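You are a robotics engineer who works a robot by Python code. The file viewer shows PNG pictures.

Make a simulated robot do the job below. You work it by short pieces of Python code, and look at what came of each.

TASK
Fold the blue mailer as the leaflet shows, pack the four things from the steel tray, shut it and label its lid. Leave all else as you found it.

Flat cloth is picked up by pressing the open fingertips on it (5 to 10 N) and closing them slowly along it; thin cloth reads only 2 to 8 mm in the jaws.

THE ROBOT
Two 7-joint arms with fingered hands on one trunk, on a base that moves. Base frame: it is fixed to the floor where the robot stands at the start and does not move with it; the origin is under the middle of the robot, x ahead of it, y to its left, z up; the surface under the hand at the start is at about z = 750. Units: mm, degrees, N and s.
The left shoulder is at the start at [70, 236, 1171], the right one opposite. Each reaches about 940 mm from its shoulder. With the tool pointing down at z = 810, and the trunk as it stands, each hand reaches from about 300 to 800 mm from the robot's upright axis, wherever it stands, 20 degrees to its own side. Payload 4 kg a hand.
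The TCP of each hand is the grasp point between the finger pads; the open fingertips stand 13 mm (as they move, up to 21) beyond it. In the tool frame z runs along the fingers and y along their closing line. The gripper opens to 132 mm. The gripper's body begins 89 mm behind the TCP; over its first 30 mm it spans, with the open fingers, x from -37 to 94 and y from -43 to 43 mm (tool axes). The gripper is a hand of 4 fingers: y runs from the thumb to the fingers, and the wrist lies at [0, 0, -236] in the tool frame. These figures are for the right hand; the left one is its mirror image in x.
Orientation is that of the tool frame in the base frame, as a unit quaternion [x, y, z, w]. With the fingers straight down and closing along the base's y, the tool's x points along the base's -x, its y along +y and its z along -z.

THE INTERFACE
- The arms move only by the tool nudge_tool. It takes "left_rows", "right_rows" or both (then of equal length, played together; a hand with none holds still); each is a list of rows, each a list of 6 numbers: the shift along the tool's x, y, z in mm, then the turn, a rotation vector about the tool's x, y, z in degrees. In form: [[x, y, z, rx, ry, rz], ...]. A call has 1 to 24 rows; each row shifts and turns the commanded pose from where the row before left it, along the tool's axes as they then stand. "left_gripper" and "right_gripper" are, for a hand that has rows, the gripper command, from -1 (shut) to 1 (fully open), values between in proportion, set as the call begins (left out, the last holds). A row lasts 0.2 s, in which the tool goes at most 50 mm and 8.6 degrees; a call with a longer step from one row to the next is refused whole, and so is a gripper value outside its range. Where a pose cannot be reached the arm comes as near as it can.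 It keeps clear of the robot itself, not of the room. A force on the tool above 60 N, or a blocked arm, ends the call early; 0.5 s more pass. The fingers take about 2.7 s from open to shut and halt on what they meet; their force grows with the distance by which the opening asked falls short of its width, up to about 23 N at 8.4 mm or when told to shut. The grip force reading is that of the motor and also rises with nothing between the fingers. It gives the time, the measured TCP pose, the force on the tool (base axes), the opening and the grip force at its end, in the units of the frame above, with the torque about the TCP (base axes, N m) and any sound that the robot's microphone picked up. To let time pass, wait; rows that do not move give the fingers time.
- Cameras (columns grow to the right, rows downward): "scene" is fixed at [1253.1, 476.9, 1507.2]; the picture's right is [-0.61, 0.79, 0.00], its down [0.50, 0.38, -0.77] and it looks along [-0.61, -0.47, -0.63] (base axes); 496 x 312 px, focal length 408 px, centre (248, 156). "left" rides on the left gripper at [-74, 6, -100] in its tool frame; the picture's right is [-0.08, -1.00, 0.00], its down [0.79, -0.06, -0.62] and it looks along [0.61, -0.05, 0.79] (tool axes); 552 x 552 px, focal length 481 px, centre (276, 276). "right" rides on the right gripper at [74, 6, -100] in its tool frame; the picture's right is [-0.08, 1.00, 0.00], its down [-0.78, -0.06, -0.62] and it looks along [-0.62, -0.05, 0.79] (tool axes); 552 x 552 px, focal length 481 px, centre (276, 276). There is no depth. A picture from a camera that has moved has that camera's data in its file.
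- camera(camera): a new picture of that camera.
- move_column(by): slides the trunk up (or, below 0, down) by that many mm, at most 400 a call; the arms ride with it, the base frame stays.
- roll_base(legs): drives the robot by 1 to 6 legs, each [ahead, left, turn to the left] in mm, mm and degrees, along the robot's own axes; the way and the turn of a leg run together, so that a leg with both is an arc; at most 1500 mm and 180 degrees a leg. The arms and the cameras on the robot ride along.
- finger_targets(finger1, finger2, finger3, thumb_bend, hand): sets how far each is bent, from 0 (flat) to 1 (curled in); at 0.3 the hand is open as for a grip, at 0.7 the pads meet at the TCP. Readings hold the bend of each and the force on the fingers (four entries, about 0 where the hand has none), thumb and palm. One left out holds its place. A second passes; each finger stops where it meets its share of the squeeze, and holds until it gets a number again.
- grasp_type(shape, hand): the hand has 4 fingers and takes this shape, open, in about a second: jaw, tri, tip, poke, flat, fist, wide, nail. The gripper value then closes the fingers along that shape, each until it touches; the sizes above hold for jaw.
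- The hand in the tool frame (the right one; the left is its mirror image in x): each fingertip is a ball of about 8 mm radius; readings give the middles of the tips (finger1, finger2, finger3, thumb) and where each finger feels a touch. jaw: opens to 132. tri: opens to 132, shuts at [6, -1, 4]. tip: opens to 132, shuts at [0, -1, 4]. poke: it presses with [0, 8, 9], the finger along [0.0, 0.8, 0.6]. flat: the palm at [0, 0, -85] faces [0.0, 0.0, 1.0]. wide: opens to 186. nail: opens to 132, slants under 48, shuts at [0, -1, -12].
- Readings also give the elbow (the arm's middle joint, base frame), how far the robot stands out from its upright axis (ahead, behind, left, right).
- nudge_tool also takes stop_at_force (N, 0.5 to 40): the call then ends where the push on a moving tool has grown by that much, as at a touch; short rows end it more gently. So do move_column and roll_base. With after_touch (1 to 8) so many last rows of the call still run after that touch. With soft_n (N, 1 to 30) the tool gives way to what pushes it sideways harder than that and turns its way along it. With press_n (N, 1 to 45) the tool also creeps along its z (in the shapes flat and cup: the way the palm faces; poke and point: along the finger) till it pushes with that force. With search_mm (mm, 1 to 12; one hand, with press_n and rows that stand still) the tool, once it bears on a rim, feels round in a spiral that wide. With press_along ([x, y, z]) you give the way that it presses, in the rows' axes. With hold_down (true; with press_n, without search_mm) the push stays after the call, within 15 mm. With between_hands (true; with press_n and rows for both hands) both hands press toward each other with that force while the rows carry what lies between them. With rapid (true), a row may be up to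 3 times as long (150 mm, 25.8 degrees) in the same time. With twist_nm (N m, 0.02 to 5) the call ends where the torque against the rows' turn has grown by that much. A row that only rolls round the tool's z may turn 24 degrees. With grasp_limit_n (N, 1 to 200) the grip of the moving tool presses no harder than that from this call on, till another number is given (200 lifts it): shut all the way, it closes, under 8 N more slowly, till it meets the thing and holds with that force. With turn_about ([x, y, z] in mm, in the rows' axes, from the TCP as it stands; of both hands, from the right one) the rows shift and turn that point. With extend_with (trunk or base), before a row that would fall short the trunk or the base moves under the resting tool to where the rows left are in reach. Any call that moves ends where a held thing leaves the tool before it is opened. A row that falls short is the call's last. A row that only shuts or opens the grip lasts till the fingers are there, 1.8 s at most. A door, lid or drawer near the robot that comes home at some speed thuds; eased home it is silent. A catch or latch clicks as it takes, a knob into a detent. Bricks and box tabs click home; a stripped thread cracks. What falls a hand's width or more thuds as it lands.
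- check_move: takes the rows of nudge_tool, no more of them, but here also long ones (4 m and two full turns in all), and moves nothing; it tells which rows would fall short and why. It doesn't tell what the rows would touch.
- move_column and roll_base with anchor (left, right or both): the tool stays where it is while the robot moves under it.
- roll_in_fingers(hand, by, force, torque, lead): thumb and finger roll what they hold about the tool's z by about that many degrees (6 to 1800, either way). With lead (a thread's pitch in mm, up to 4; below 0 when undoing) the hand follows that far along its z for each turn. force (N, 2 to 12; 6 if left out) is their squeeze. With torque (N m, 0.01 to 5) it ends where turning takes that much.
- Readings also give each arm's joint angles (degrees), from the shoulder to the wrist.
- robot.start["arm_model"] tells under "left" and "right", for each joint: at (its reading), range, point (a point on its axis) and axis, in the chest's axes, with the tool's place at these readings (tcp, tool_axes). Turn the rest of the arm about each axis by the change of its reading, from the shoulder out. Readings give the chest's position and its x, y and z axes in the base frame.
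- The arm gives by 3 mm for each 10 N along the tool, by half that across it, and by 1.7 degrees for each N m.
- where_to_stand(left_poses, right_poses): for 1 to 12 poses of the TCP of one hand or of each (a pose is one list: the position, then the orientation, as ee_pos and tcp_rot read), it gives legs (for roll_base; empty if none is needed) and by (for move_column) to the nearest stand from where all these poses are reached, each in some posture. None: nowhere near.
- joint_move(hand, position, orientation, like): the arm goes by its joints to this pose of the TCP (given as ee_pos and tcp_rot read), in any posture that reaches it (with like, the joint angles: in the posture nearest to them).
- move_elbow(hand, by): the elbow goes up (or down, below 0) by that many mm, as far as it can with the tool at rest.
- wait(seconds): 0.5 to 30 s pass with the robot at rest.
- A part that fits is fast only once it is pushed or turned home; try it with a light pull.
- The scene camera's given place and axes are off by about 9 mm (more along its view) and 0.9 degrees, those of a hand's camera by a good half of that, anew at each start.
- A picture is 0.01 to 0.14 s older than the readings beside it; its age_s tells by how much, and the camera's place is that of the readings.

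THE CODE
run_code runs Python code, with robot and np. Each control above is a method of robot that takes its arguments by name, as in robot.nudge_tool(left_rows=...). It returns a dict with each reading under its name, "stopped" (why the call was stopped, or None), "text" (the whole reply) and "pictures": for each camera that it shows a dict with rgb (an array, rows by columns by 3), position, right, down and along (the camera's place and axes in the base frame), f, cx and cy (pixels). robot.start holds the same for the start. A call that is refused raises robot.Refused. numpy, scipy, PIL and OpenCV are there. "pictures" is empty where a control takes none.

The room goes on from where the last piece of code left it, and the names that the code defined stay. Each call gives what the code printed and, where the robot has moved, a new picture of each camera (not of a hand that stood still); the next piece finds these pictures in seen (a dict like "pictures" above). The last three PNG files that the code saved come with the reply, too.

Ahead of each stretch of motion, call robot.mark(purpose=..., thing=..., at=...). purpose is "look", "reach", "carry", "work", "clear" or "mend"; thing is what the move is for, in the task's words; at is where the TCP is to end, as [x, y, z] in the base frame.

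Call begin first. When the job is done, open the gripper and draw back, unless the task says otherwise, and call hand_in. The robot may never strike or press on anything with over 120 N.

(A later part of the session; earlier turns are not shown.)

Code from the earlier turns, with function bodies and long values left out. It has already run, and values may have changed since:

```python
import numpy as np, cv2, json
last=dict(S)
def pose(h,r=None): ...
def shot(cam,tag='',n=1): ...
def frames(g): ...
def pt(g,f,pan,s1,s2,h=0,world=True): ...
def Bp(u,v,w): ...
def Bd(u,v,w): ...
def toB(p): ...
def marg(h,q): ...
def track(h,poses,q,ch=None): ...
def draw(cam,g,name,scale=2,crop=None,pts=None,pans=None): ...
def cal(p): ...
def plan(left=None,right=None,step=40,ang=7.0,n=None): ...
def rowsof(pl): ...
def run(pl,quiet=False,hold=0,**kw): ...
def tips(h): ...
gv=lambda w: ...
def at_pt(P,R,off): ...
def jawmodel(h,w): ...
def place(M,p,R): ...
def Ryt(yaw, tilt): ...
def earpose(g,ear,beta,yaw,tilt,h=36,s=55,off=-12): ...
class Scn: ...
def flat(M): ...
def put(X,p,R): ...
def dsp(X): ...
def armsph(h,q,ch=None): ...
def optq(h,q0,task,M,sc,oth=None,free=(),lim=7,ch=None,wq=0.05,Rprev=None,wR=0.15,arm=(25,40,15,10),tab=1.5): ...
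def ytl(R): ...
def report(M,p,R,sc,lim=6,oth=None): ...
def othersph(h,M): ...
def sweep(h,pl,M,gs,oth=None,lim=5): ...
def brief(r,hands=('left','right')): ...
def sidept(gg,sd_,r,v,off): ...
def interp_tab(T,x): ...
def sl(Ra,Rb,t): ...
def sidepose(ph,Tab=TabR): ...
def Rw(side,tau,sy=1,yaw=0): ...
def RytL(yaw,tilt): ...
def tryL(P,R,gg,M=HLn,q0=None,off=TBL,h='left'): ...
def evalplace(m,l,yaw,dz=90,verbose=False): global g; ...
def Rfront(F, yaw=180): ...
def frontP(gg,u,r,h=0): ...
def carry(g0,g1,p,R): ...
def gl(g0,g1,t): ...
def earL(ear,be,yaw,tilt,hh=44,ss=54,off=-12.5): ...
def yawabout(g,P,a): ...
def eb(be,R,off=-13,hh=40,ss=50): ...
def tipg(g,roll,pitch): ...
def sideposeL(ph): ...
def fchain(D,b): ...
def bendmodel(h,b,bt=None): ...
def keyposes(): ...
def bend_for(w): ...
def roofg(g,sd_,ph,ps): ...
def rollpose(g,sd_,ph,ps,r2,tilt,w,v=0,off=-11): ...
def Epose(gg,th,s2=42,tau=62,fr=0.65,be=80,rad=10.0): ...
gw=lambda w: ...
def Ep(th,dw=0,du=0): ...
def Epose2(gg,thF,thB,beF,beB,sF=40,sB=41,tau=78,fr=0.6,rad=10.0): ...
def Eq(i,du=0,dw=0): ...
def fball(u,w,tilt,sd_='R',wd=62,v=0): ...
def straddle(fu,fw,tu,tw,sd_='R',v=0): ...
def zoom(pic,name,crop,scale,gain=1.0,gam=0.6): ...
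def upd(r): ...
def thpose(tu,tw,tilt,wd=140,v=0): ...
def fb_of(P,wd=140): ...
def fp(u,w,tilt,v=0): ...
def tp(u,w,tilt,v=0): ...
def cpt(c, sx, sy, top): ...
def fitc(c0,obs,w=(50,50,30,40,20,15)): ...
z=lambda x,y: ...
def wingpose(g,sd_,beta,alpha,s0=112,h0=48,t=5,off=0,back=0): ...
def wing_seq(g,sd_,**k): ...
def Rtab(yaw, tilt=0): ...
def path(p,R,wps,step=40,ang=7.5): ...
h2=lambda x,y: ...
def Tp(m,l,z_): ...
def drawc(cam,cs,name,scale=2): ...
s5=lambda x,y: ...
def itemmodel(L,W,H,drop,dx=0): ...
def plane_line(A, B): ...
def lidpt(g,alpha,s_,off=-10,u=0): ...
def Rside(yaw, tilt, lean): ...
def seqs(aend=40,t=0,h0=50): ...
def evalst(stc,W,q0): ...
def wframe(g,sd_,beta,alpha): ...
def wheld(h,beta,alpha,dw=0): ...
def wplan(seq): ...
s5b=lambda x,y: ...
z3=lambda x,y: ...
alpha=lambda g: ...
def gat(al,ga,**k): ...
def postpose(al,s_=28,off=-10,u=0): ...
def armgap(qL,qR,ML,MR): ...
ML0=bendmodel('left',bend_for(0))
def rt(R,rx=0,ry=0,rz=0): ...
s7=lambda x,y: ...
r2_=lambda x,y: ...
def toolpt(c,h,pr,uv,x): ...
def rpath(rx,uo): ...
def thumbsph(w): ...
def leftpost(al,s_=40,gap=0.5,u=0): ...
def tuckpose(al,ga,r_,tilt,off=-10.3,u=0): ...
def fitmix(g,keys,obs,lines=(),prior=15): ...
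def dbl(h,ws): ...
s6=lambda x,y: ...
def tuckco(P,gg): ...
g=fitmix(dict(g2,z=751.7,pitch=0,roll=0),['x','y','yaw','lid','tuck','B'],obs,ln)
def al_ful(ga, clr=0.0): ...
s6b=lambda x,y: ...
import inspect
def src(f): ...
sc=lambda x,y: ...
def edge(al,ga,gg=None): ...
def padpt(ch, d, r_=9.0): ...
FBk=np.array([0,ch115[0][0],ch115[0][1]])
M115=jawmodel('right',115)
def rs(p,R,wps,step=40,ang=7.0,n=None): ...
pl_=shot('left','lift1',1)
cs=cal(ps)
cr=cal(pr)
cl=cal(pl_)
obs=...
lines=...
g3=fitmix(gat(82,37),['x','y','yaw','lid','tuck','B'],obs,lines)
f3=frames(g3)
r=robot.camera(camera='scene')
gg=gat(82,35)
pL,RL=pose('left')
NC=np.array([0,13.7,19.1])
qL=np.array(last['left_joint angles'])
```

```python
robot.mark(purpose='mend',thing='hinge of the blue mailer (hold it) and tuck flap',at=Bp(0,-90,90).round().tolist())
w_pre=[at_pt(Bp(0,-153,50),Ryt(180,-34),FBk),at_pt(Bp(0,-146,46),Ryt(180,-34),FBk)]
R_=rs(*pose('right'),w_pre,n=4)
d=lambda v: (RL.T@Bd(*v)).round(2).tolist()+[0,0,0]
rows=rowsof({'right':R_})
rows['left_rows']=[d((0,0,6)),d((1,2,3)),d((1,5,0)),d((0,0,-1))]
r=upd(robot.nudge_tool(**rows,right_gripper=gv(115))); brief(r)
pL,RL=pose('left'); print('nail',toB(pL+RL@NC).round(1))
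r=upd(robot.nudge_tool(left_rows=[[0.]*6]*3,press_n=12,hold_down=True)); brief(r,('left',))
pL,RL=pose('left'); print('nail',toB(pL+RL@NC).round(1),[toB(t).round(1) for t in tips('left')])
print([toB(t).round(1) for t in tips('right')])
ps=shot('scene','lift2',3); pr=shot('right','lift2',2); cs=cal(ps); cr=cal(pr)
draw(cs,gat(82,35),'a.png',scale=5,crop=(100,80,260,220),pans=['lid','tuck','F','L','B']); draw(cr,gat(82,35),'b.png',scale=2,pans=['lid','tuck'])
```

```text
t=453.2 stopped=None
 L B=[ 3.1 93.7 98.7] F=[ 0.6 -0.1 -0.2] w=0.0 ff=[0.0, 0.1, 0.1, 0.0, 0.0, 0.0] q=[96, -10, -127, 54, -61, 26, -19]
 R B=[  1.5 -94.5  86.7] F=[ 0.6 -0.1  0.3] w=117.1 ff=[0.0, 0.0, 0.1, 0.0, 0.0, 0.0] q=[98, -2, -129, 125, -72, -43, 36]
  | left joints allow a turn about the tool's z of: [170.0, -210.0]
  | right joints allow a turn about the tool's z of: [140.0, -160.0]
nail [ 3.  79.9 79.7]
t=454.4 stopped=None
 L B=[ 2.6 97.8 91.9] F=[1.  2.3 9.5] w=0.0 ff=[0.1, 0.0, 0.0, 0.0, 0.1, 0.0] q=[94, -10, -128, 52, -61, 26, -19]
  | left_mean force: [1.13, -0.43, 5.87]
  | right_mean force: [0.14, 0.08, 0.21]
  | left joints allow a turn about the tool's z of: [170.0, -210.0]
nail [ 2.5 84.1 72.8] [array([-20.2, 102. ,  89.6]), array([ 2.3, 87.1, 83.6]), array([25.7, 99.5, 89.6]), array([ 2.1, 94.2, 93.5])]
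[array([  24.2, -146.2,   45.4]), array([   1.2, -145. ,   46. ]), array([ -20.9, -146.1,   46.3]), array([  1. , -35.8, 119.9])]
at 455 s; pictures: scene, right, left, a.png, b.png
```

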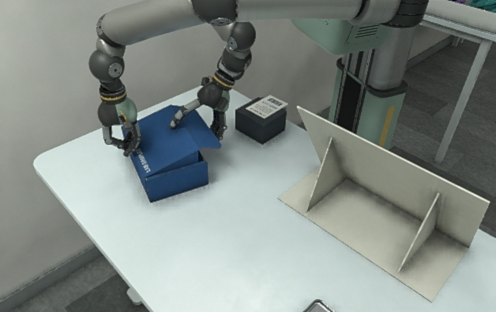

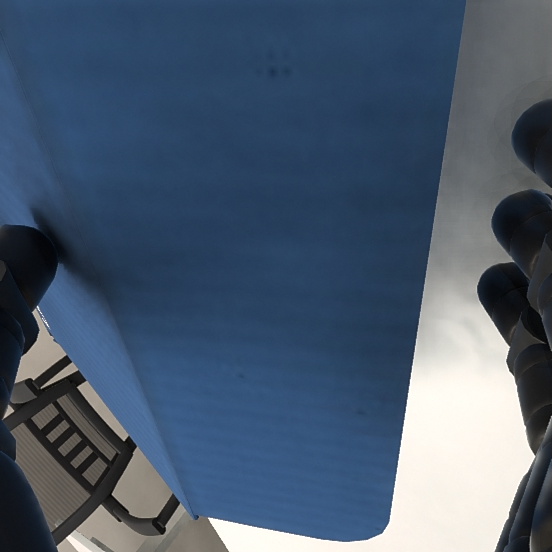

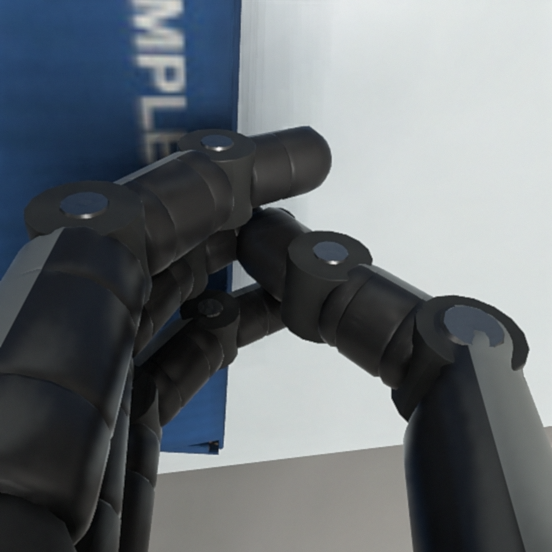

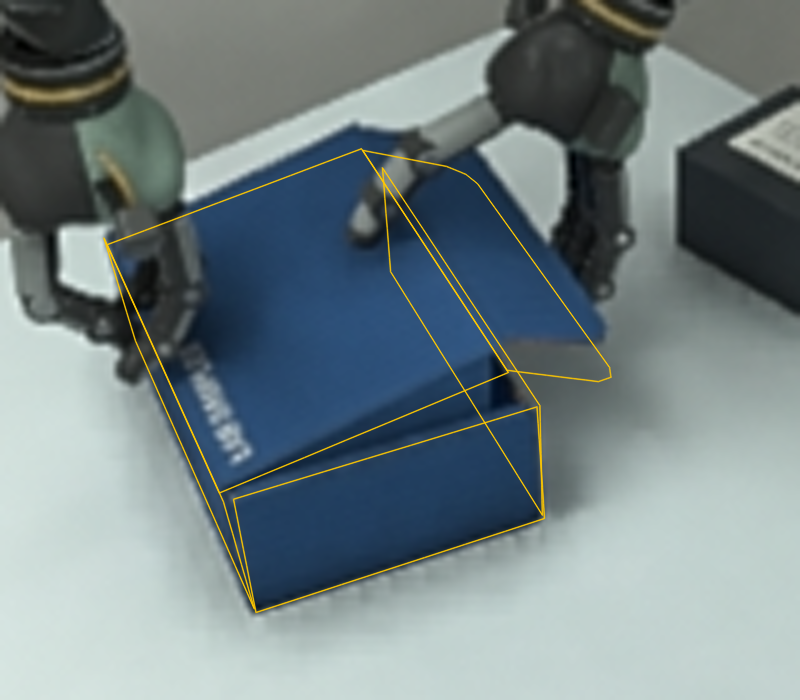

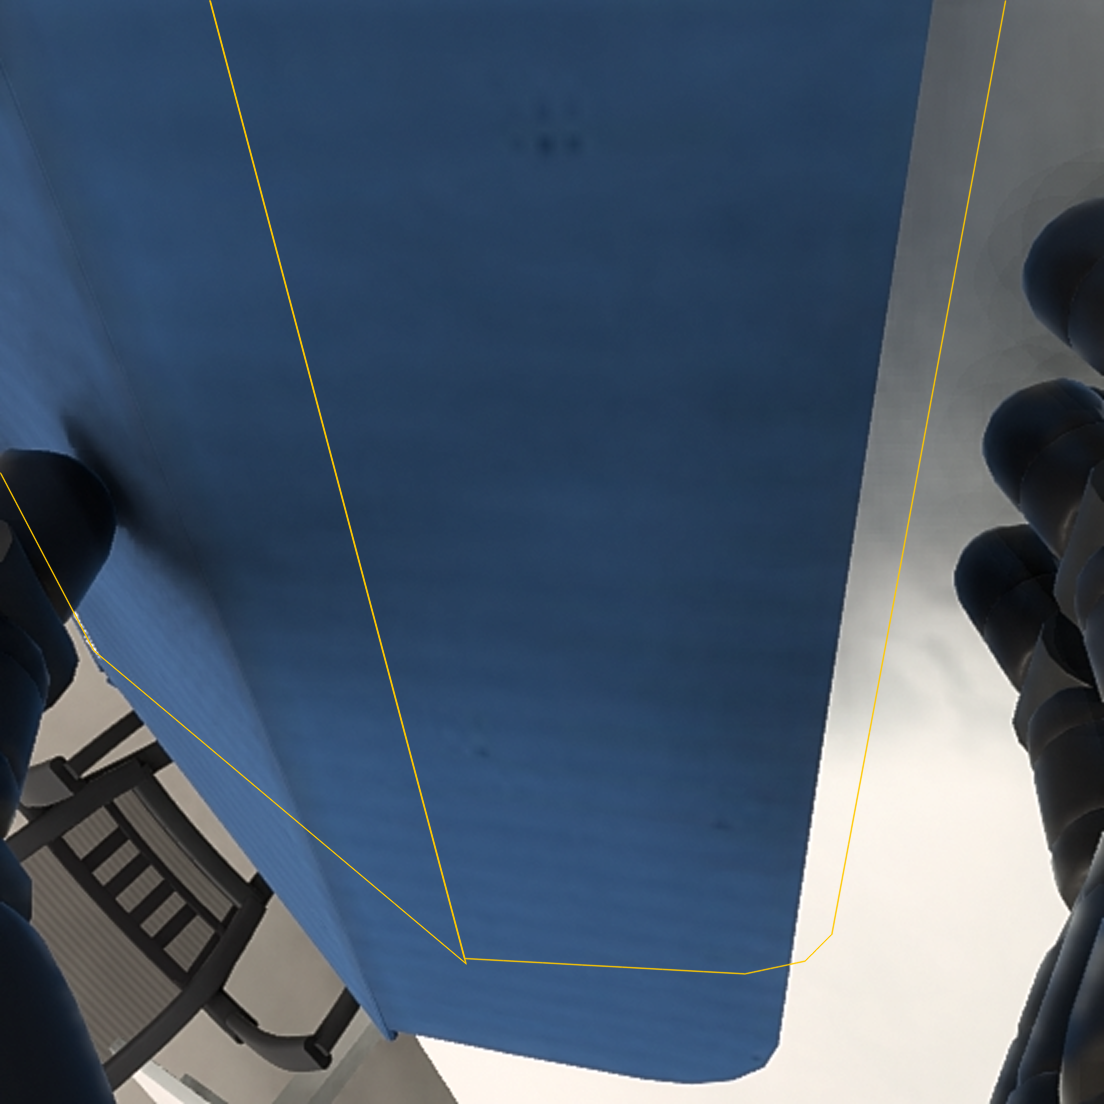

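```python
pl_=shot('left','lift2',1); cl=cal(pl_)
obs=[(cr,'lid','-al','Ll',h2(390,1036)),
     (cs,'lid','-al','Ll',sc(503,343)),(cs,'lid','al','Ll',sc(355,124)),(cs,'lid','-al',0,sc(234,485)),
     (cs,'base','-a','b',sc(256,611)),(cs,'base','-a','-b',sc(543,518)),(cs,'tuck',-108,'Lt-4',sc(605,333)),(cs,'L','-b+2','Hs',sc(538,408))]
lines=[(cr,'tuck','Lt',h2(932,0)),(cr,'tuck','Lt',h2(857,520)),(cr,'tuck','Lt',h2(780,1030)),(cr,'lid','Ll',h2(0,65)),(cr,'lid','Ll',h2(200,560)),(cr,'lid','Ll',h2(330,900)),
       (cl,'B','H',(241,5)),(cl,'B','H',(237,125)),(cl,'B','H',(224,440))]
g3=fitmix(gat(75,35),['x','y','yaw','lid','tuck','B'],obs,lines)
f3=frames(g3)
print('edge',toB(pt(g3,f3,'tuck',0,71)).round(1),'crease',toB(pt(g3,f3,'tuck',0,0)).round(1),'hinge',toB(pt(g3,f3,'lid',0,0)).round(1),'ctr',toB(np.array([g3['x'],g3['y'],g3['z']])).round(1))
draw(cr,g3,'b.png',scale=2,pans=['lid','tuck','F','L']); draw(cs,g3,'a.png',scale=5,crop=(100,80,260,220),pans=['lid','tuck','F','L','B'])
print(last.get('left_still pressing with'), report(M115,*pose('right'),Scn(g3),10))
```

```text
{'x': (683.7, 1.3), 'y': (-218.2, 1.2), 'yaw': (-26.7, 0.2), 'lid': (77.9, 1.0), 'tuck': (33.5, 1.9), 'B': (86.5, 1.0)} rms 0.98 alpha 74.4
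edge [   0.2 -133.5   95.8] crease [  0.6 -65.9 117.7] hinge [ 1.5 82.8 76.1] ctr [ 1.  -1.2  0. ]
12 {'th/lid': -1}
at 457 s; pictures: b.png, a.png
```

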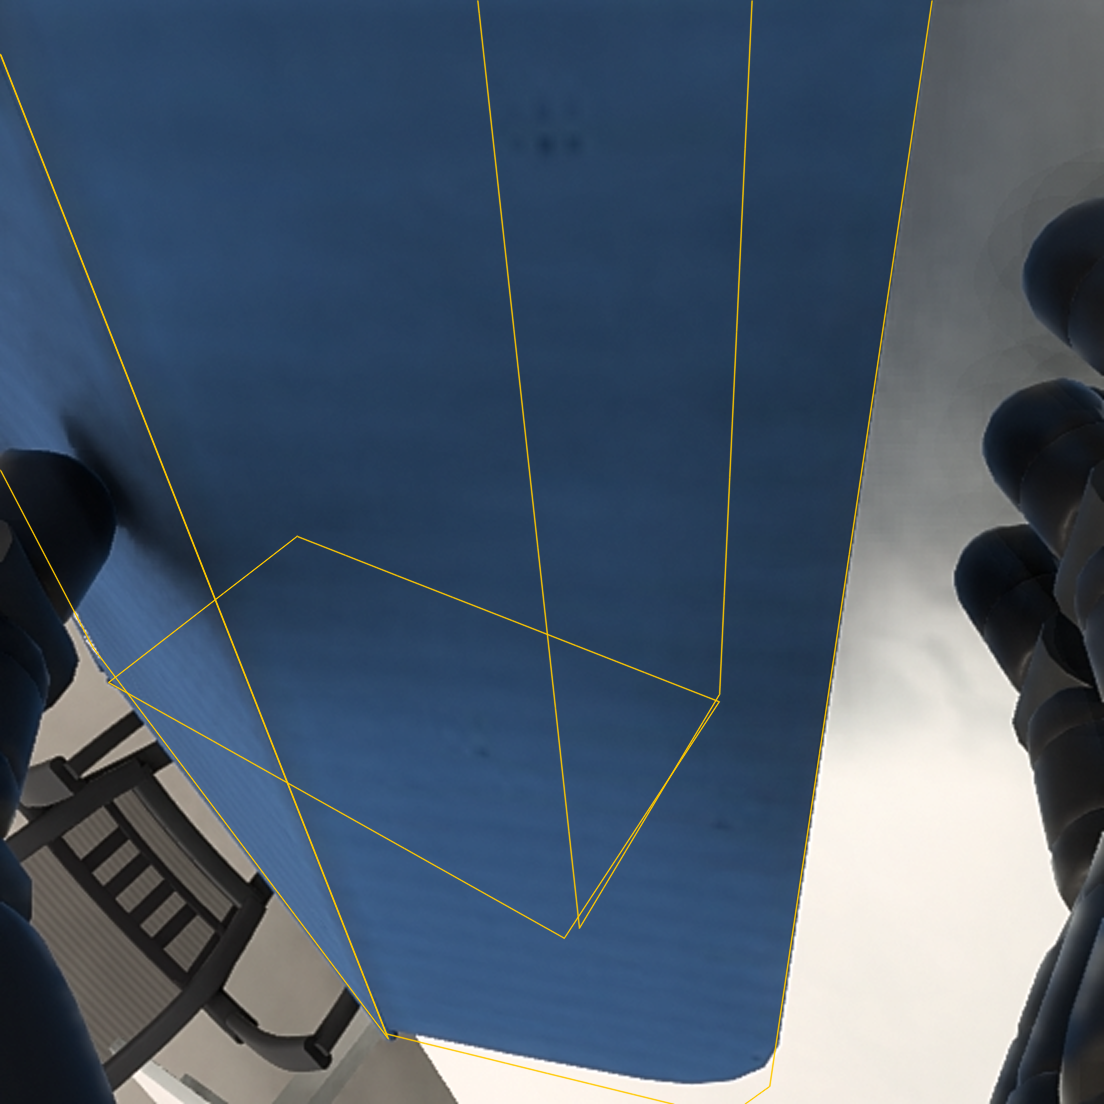

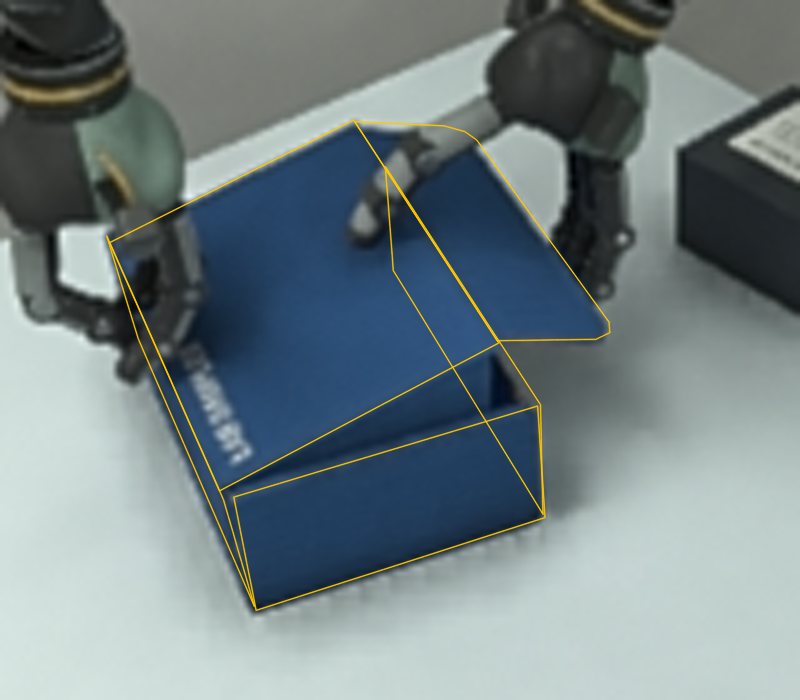

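```python
g.update(x=684.2,y=-218.1,yaw=-26.55,B=87.2)
robot.mark(purpose='reach',thing='tuck flap of the blue mailer',at=Bp(0,-80,138).round().tolist())
wps=[(Bp(0,-94,110),Ryt(180,-31)),(Bp(0,-81,139),Ryt(180,-24))]
pl=plan(right=wps,step=14); M132=jawmodel('right',132)
sweep('right',pl,M132,gat(72,34),othersph('left',ML0),6)
r=run(pl,right_gripper=1.0,stop_at_force=None) if False else run(pl,right_gripper=1.0)
r=upd(robot.finger_targets(finger1=0.22,finger2=0.22,finger3=0.22,thumb_bend=0.55,hand='right')); brief(r)
print(r['right_fingertips'],r['right_bend'],[toB(t).round(1) for t in tips('right')])
ps=shot('scene','pre',3); pr=shot('right','pre',2); cs=cal(ps); cr=cal(pr)
draw(cs,gat(68,34),'a.png',scale=5,crop=(100,70,260,220),pans=['lid','tuck','F','L','B']); draw(cr,gat(68,34),'b.png',scale=2,pans=['lid','tuck','F'])
```

```text
3 [ -0. -81. 139.] {'f1/tuck': 5, 'f2/tuck': 5, 'f3/tuck': 5}
t=459.0 stopped=None
 R B=[ -0.2 -82.3 138.6] F=[0.6 0.3 0.4] w=132.1 ff=[0.0, 0.0, 0.0, 0.1, 0.0, 0.1] q=[105, 9, -120, 126, -68, -26, 22]
  | right joints allow a turn about the tool's z of: [150.0, -200.0]
t=460.4 stopped=None
 L B=[ 1.  99.3 86.8] F=[ 0.9  4.7 11. ] w=0.0 ff=[0.1, 0.0, 0.0, 0.0, 0.0, 0.0] q=[94, -11, -128, 51, -60, 26, -19]
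 R B=[ -0.2 -82.3 138.3] F=[-0.8  0.3  0.3] w=127.9 ff=[0.0, 0.1, 0.1, 0.0, 0.0, 0.0] q=[105, 9, -120, 126, -68, -26, 22]
  | left_mean force: [3.15, -1.94, 9.68]
  | right_mean force: [0.32, -0.12, -0.17]
[[22.7, 81.6, 2.8], [-0.6, 81.6, 1.6], [-22.7, 81.7, 2.0], [-0.1, -58.8, 8.0]] [0.22, 0.22, 0.23, 0.32] [array([  22.6, -155.6,  102.5]), array([  -0.7, -156.1,  103.5]), array([ -22.8, -156.1,  103.1]), array([ -0.4, -25.3, 155. ])]
at 461 s; pictures: scene, right, left, a.png, b.png
```

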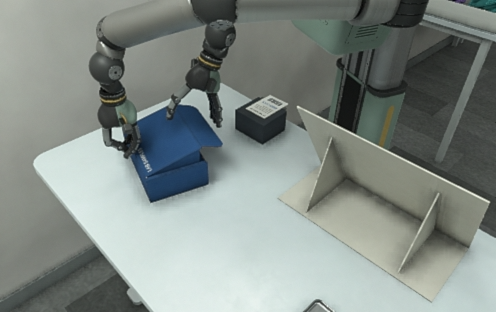

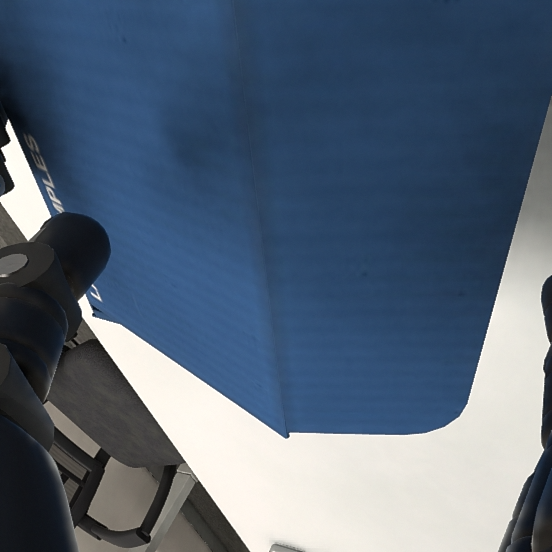

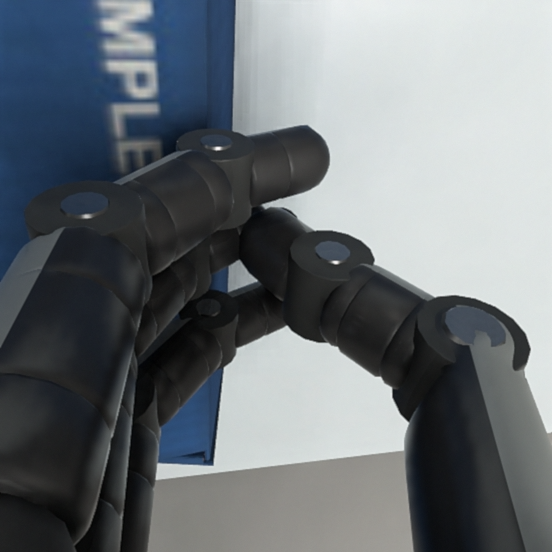

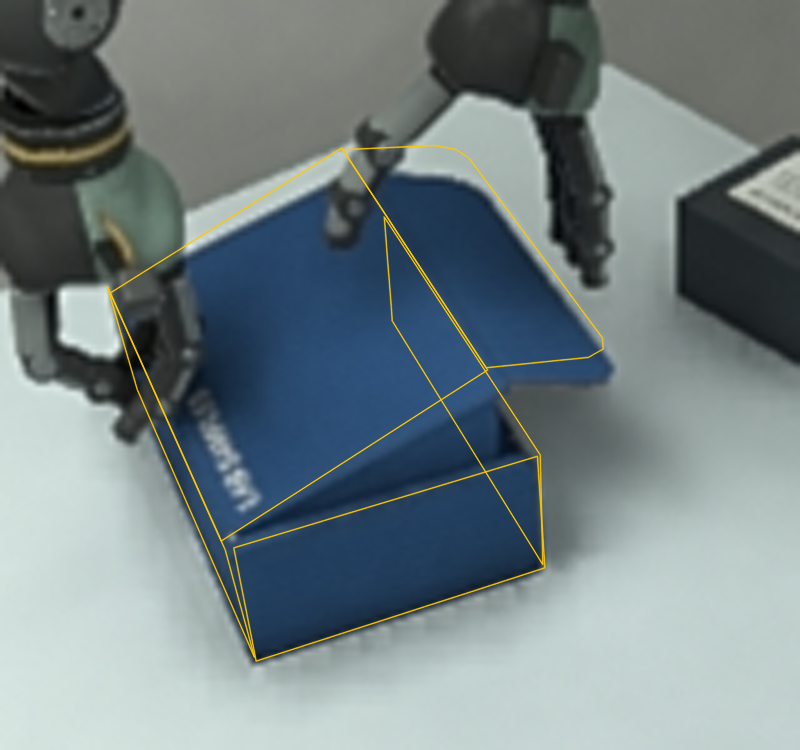

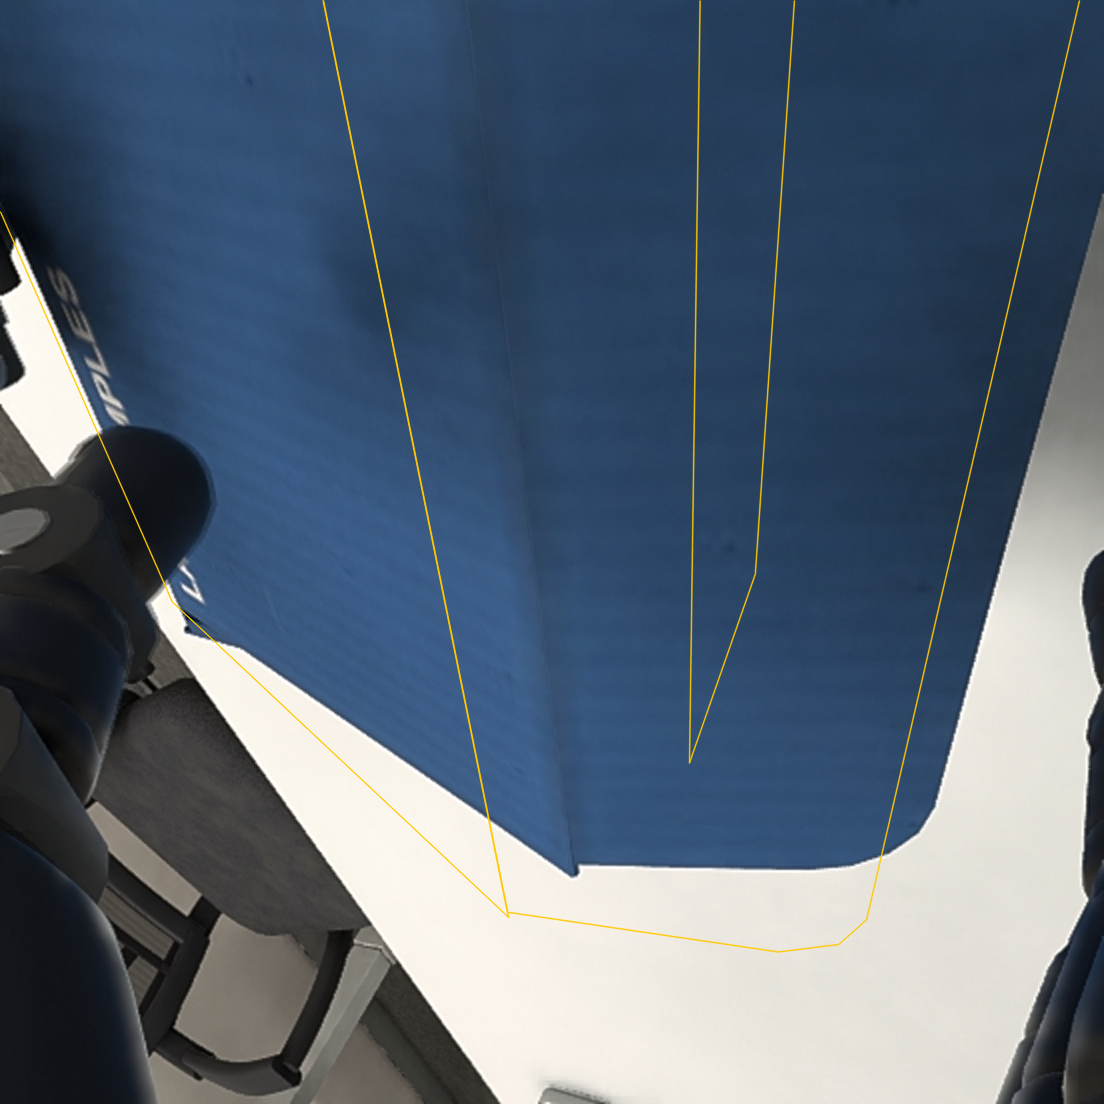

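```python
pl_=shot('left','pre',1); cl=cal(pl_)
sc2=lambda x,y:(100+x/5,70+y/5)
obs=[(cr,'lid','-al','Ll',h2(574,874)),
     (cs,'lid','-al','Ll',sc2(510,387)),(cs,'lid','-al',0,sc2(243,531)),
     (cs,'base','-a','b',sc2(258,660)),(cs,'base','-a','-b',sc2(544,567)),(cs,'tuck',-108,'Lt-4',sc2(611,372)),(cs,'L','-b+2','Hs',sc2(540,457))]
lines=[(cr,'tuck','Lt',h2(1102,197)),(cr,'tuck','Lt',h2(1020,495)),(cr,'tuck','Lt',h2(937,800)),(cr,'lid','Ll',h2(468,0)),(cr,'lid','Ll',h2(525,470)),(cr,'lid','Ll',h2(565,800)),
       (cr,'B','H',h2(20,243)),(cr,'B','H',h2(98,425)),(cl,'B','H',(214,5)),(cl,'B','H',(212,120))]
g3=fitmix(gat(73,34),['x','y','yaw','lid','tuck','B'],obs,lines[:-2])
f3=frames(g3)
print('edge',toB(pt(g3,f3,'tuck',0,71)).round(1),'crease',toB(pt(g3,f3,'tuck',0,0)).round(1),'hinge',toB(pt(g3,f3,'lid',0,0)).round(1),'ctr',toB(np.array([g3['x'],g3['y'],g3['z']])).round(1))
draw(cr,g3,'b.png',scale=2,pans=['lid','tuck','F','L']); draw(cs,g3,'a.png',scale=5,crop=(100,70,260,220),pans=['lid','tuck','F','L','B']); draw(cl,g3,'c.png',scale=2,pans=['lid','B'])
```

```text
{'x': (683.3, 1.4), 'y': (-218.3, 1.2), 'yaw': (-26.3, 0.3), 'lid': (74.0, 1.3), 'tuck': (32.9, 1.8), 'B': (89.6, 1.2)} rms 1.0 alpha 73.6
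edge [   1.1 -137.    99.8] crease [  0.9 -68.9 119.9] hinge [ 0.3 79.2 76.3] ctr [ 0.6 -0.7  0. ]
at 463 s; pictures: b.png, a.png, c.png
```

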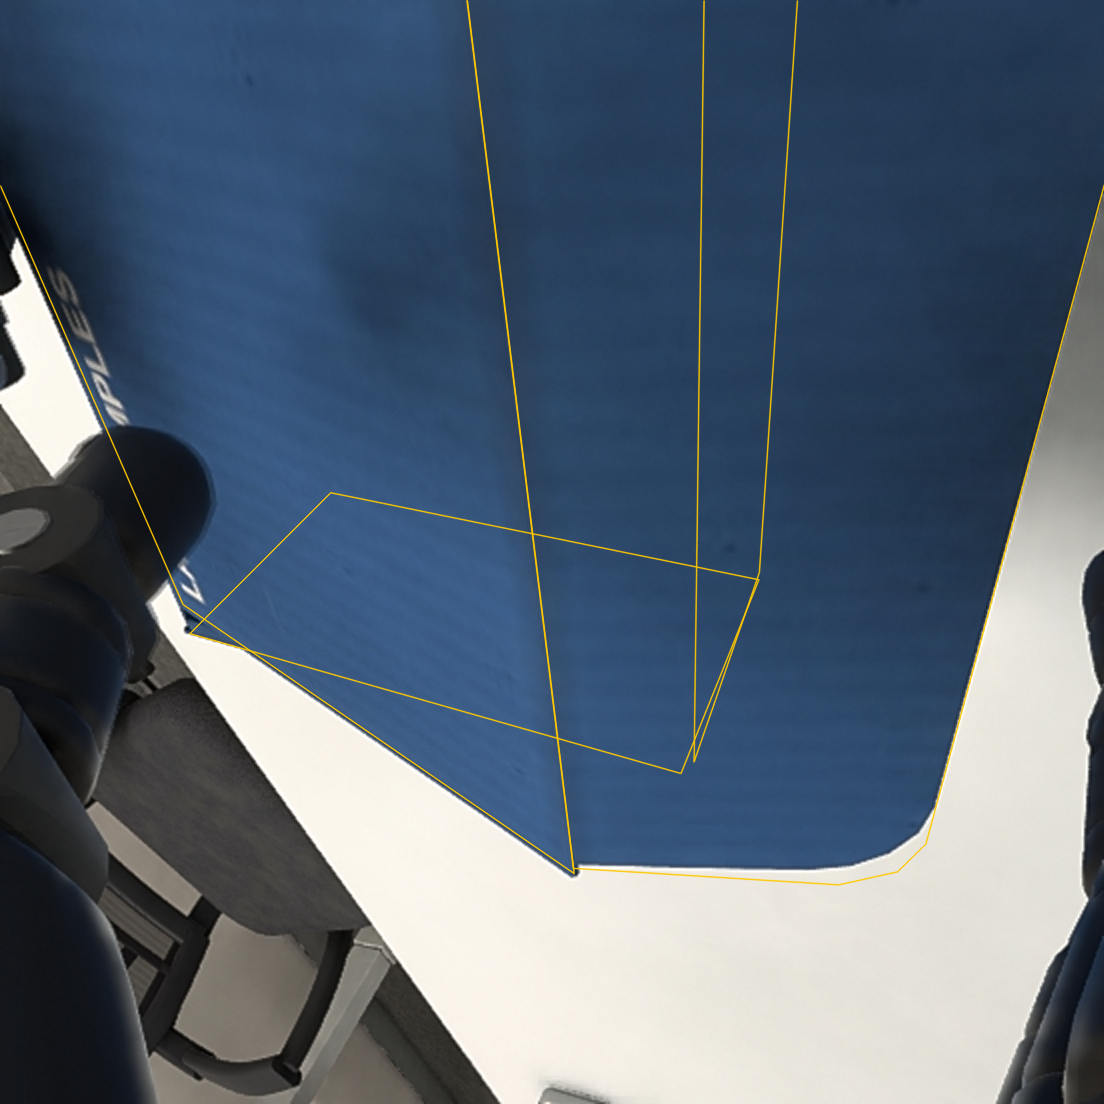

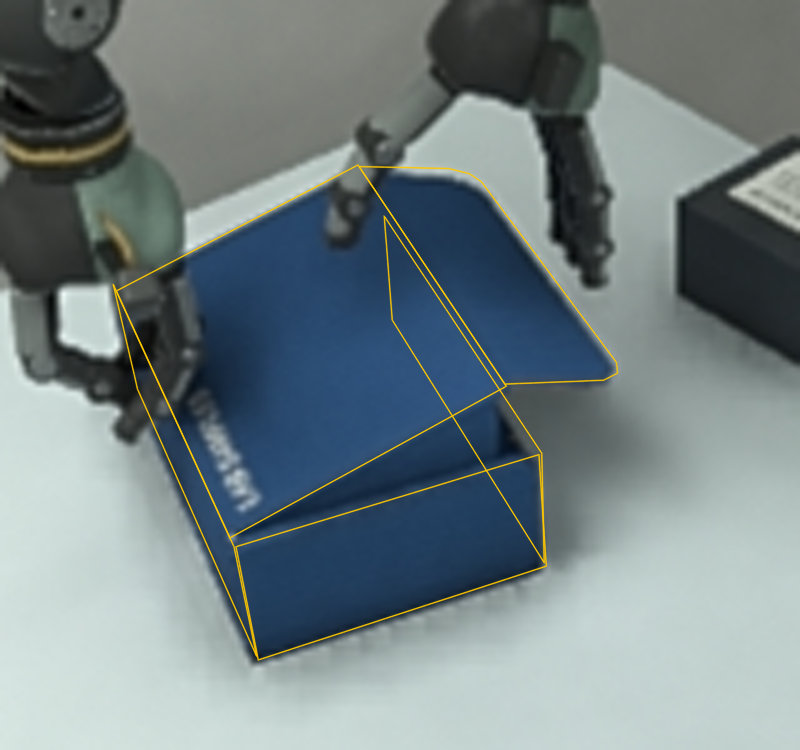

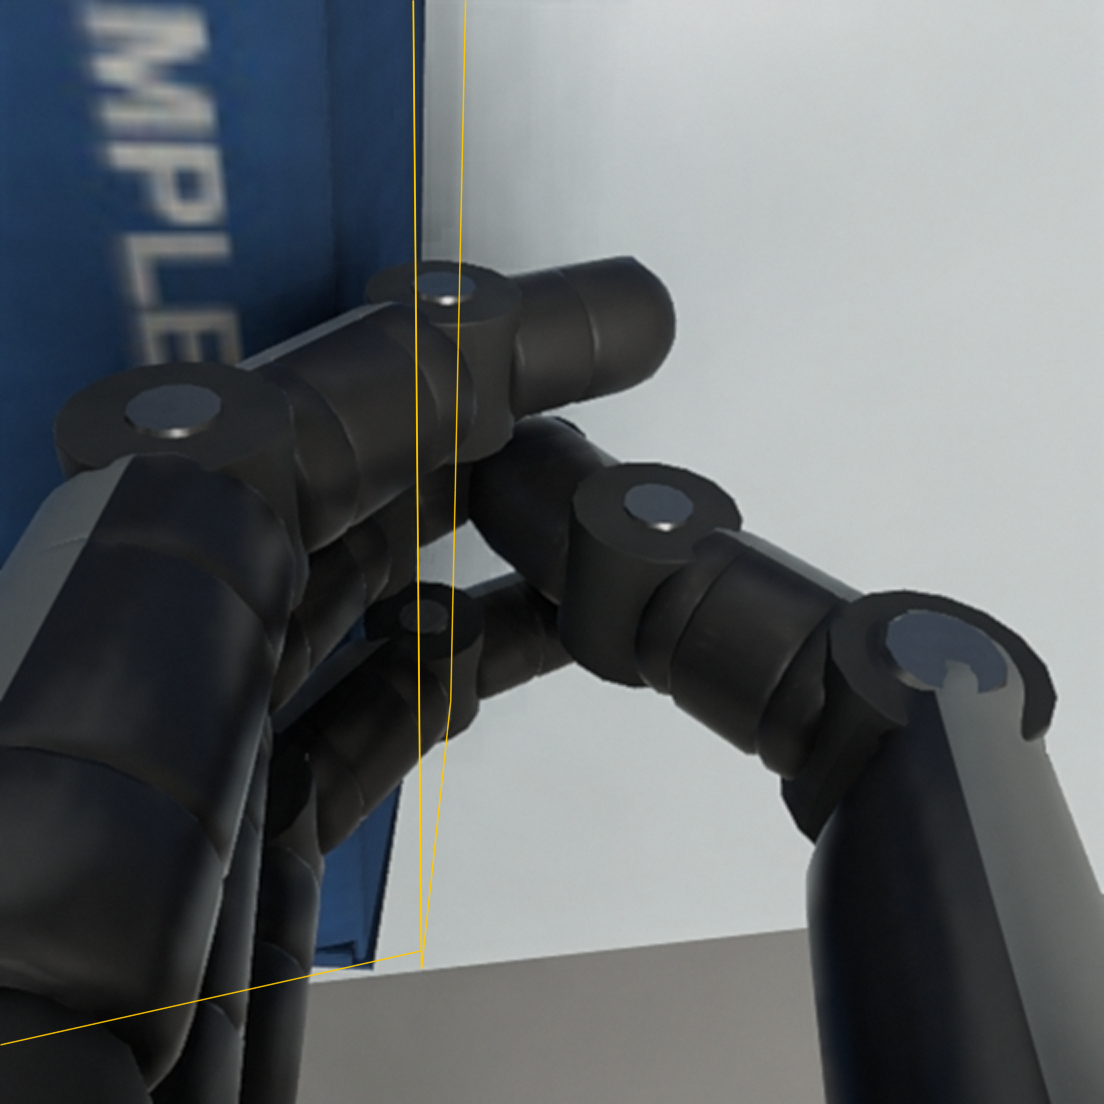

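```python
r=upd(robot.wait(seconds=0.5)); brief(r); print(last.get('left_still pressing with'))
print(r['right_fingertips'],r['right_bend'],[toB(t).round(1) for t in tips('right')]); print([toB(t).round(1) for t in tips('left')])
ps=shot('scene','pre2',3); pr=shot('right','pre2',2); pl_=shot('left','pre2',1); cs=cal(ps); cr=cal(pr); cl=cal(pl_)
draw(cr,g3,'b.png',scale=2,pans=['lid','tuck','F','L']); draw(cs,g3,'a.png',scale=5,crop=(100,70,260,220),pans=['lid','tuck','F','L','B']); draw(cl,g3,'c.png',scale=2,pans=['lid','B'])
```

```text
t=465.4 stopped=None
 L B=[ 0.5 96.8 78.6] F=[1.3 3.3 9.4] w=0.0 ff=[0.0, 7.4, 0.0, 0.0, 0.0, 0.0] q=[93, -11, -129, 50, -60, 26, -20]
 R B=[ -0.2 -82.4 138.2] F=[-0.2 -0.3  0.5] w=99.2 ff=[0.1, 0.0, 0.0, 0.0, 0.0, 0.0] q=[105, 9, -120, 126, -68, -26, 22]
  | left_mean force: [2.49, -2.19, 10.13]
  | right_mean force: [-0.18, 0.29, -0.27]
12
[[22.7, 81.6, 2.8], [-0.6, 81.6, 1.6], [-22.7, 81.7, 2.0], [0.7, -29.0, 0.9]] [0.22, 0.22, 0.23, 0.56] [array([  22.6, -155.7,  102.4]), array([  -0.7, -156.2,  103.4]), array([ -22.8, -156.2,  103. ]), array([  0.5, -55.5, 149.2])]
[array([-22.3,  97.9,  75.5]), array([ 0.3, 85.8, 70.5]), array([24.1, 95.8, 75.2]), array([-0. , 95.6, 78.1])]
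at 466 s; pictures: scene, right, left, b.png, a.png, c.png
```

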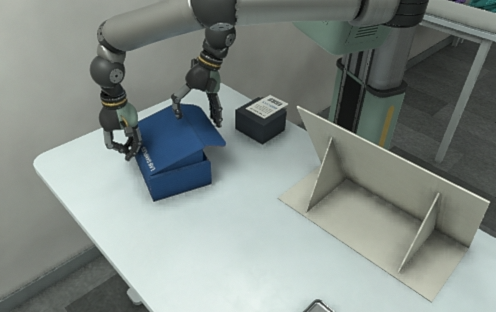

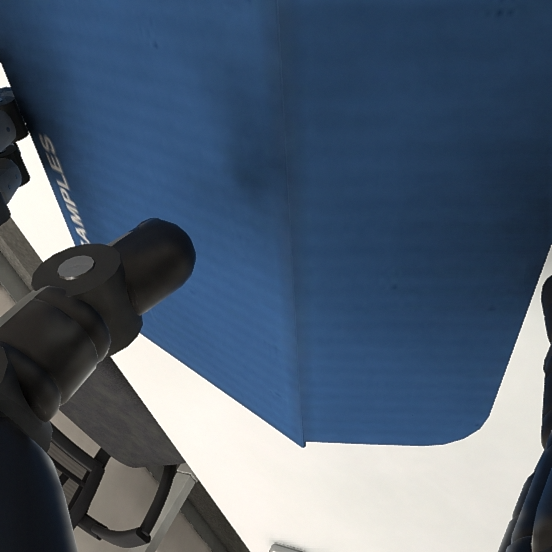

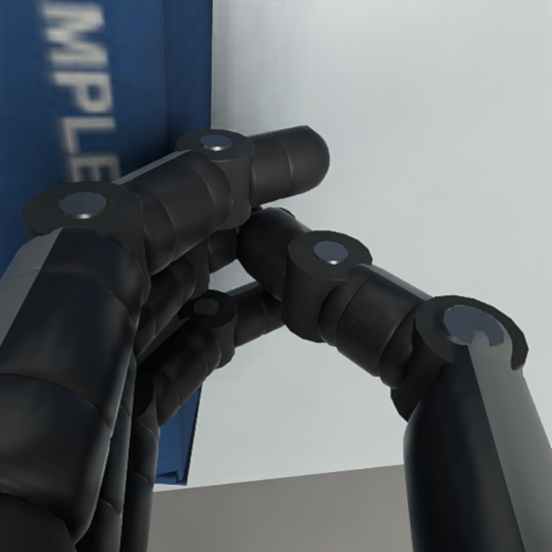

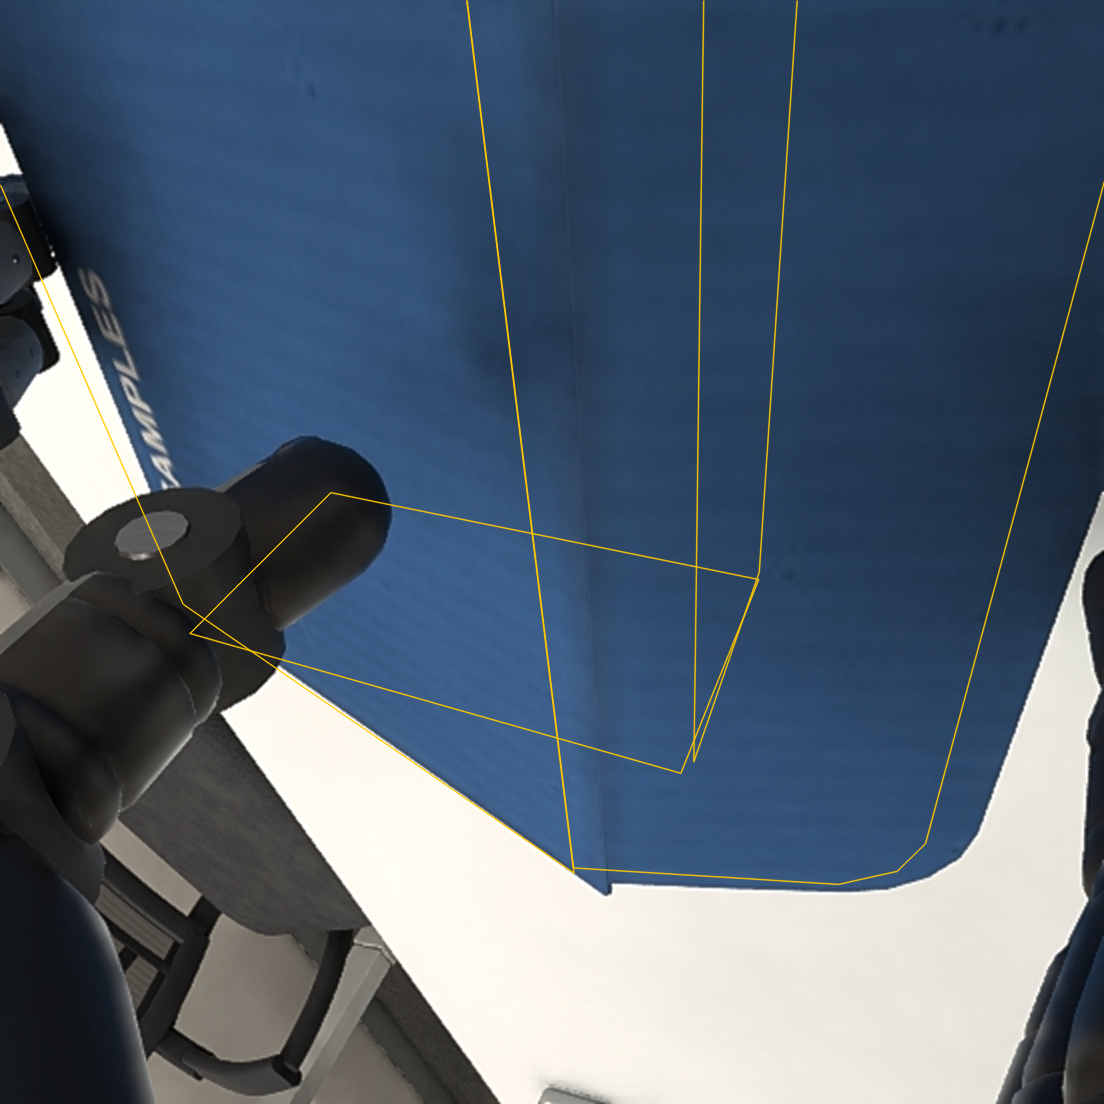

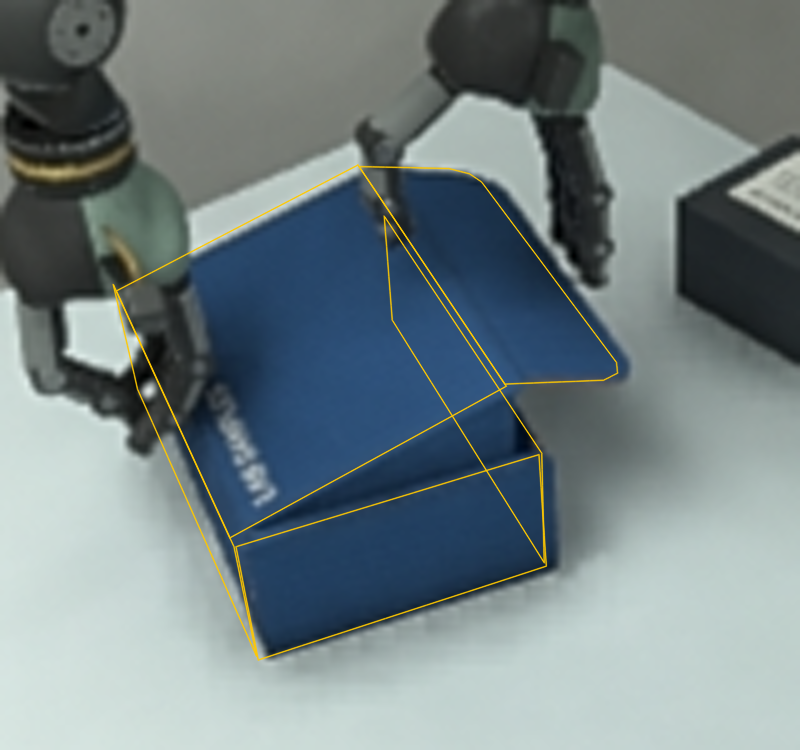

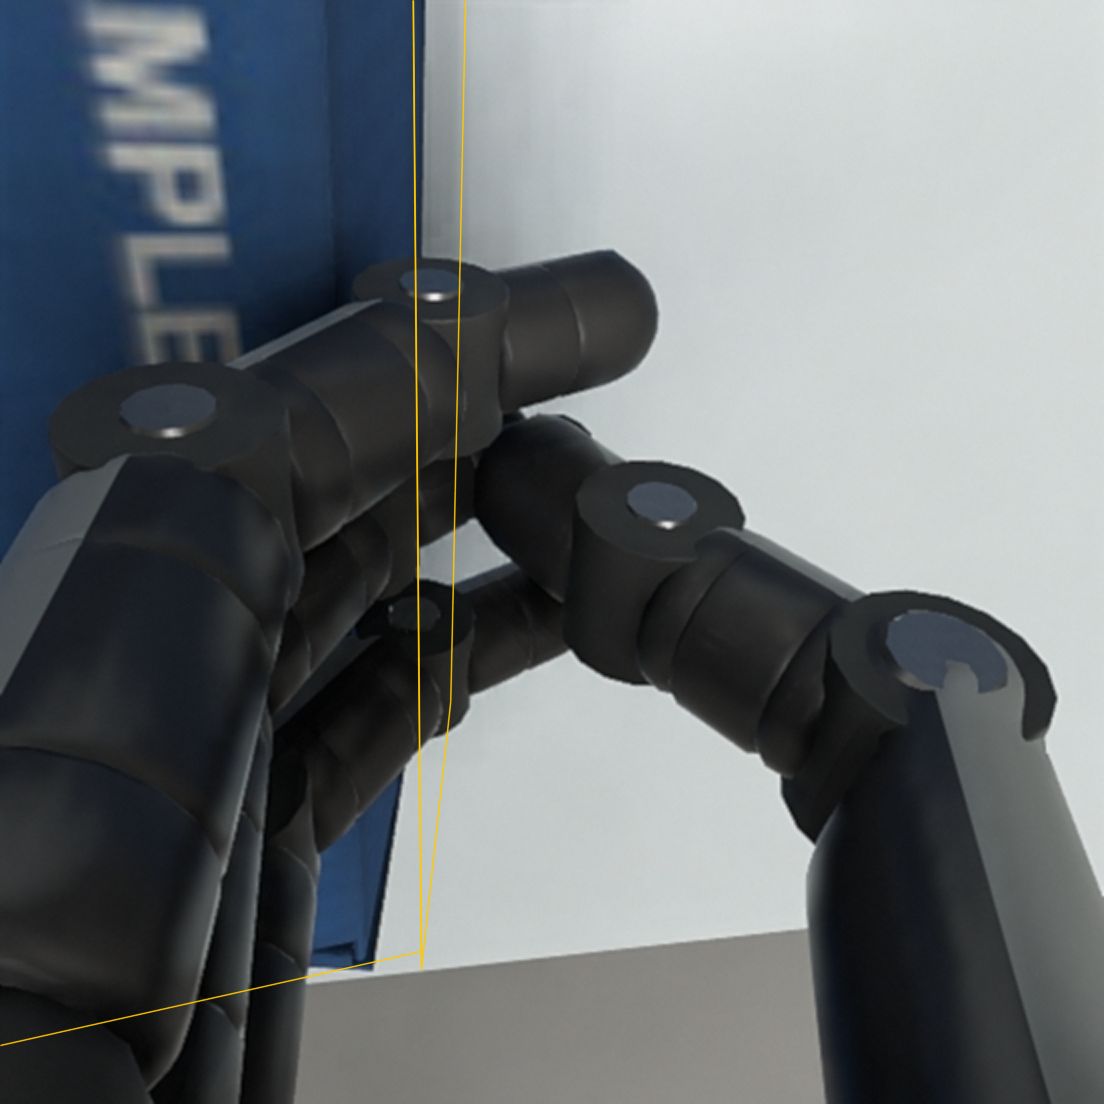

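```python
obs=[(cr,'lid','-al','Ll',h2(607,893)),
     (cs,'lid','-al','Ll',sc2(523,383)),(cs,'lid','-al',0,sc2(256,528)),
     (cs,'base','-a','b',sc2(271,657)),(cs,'base','-a','-b',sc2(558,565)),(cs,'tuck',-108,'Lt-4',sc2(627,370)),(cs,'L','-b+2','Hs',sc2(552,456)),(cl,'B','af','H',h2(366,948))]
lines=[(cr,'tuck','Lt',h2(1102,495)),(cr,'tuck','Lt',h2(1040,662)),(cr,'tuck','Lt',h2(980,828)),(cr,'lid','Ll',h2(556,0)),(cr,'lid','Ll',h2(582,450)),(cr,'lid','Ll',h2(603,800)),
       (cr,'B','H',h2(2,125)),(cr,'B','H',h2(148,482)),(cl,'B','H',h2(329,5)),(cl,'B','H',h2(333,250)),(cl,'B',0,h2(426,5)),(cl,'B',0,h2(422,250)),(cl,'B',0,h2(400,785))]
g5=fitmix(dict(g3,x=g3['x']-9,y=g3['y']+4),['x','y','yaw','lid','tuck','B'],obs,lines)
f3=frames(g5)
print('edge',toB(pt(g5,f3,'tuck',0,71)).round(1),'crease',toB(pt(g5,f3,'tuck',0,0)).round(1),'hinge',toB(pt(g5,f3,'lid',0,0)).round(1),'ctr',toB(np.array([g5['x'],g5['y'],g5['z']])).round(1))
draw(cr,g5,'b.png',scale=2,pans=['lid','tuck','F','L']); draw(cs,g5,'a.png',scale=5,crop=(100,70,260,220),pans=['lid','tuck','F','L','B']); draw(cl,g5,'c.png',scale=2,pans=['lid','B'])
```

```text
{'x': (677.1, 0.8), 'y': (-213.1, 1.0), 'yaw': (-27.3, 0.2), 'lid': (72.8, 0.7), 'tuck': (32.0, 1.1), 'B': (90.8, 0.6)} rms 1.23 alpha 73.6
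edge [  -3.2 -146.9  100.7] crease [ -2.3 -78.5 119.8] hinge [-0.2 69.7 76.3] ctr [-1.3 -8.6  0. ]
at 466 s; pictures: b.png, a.png, c.png
```

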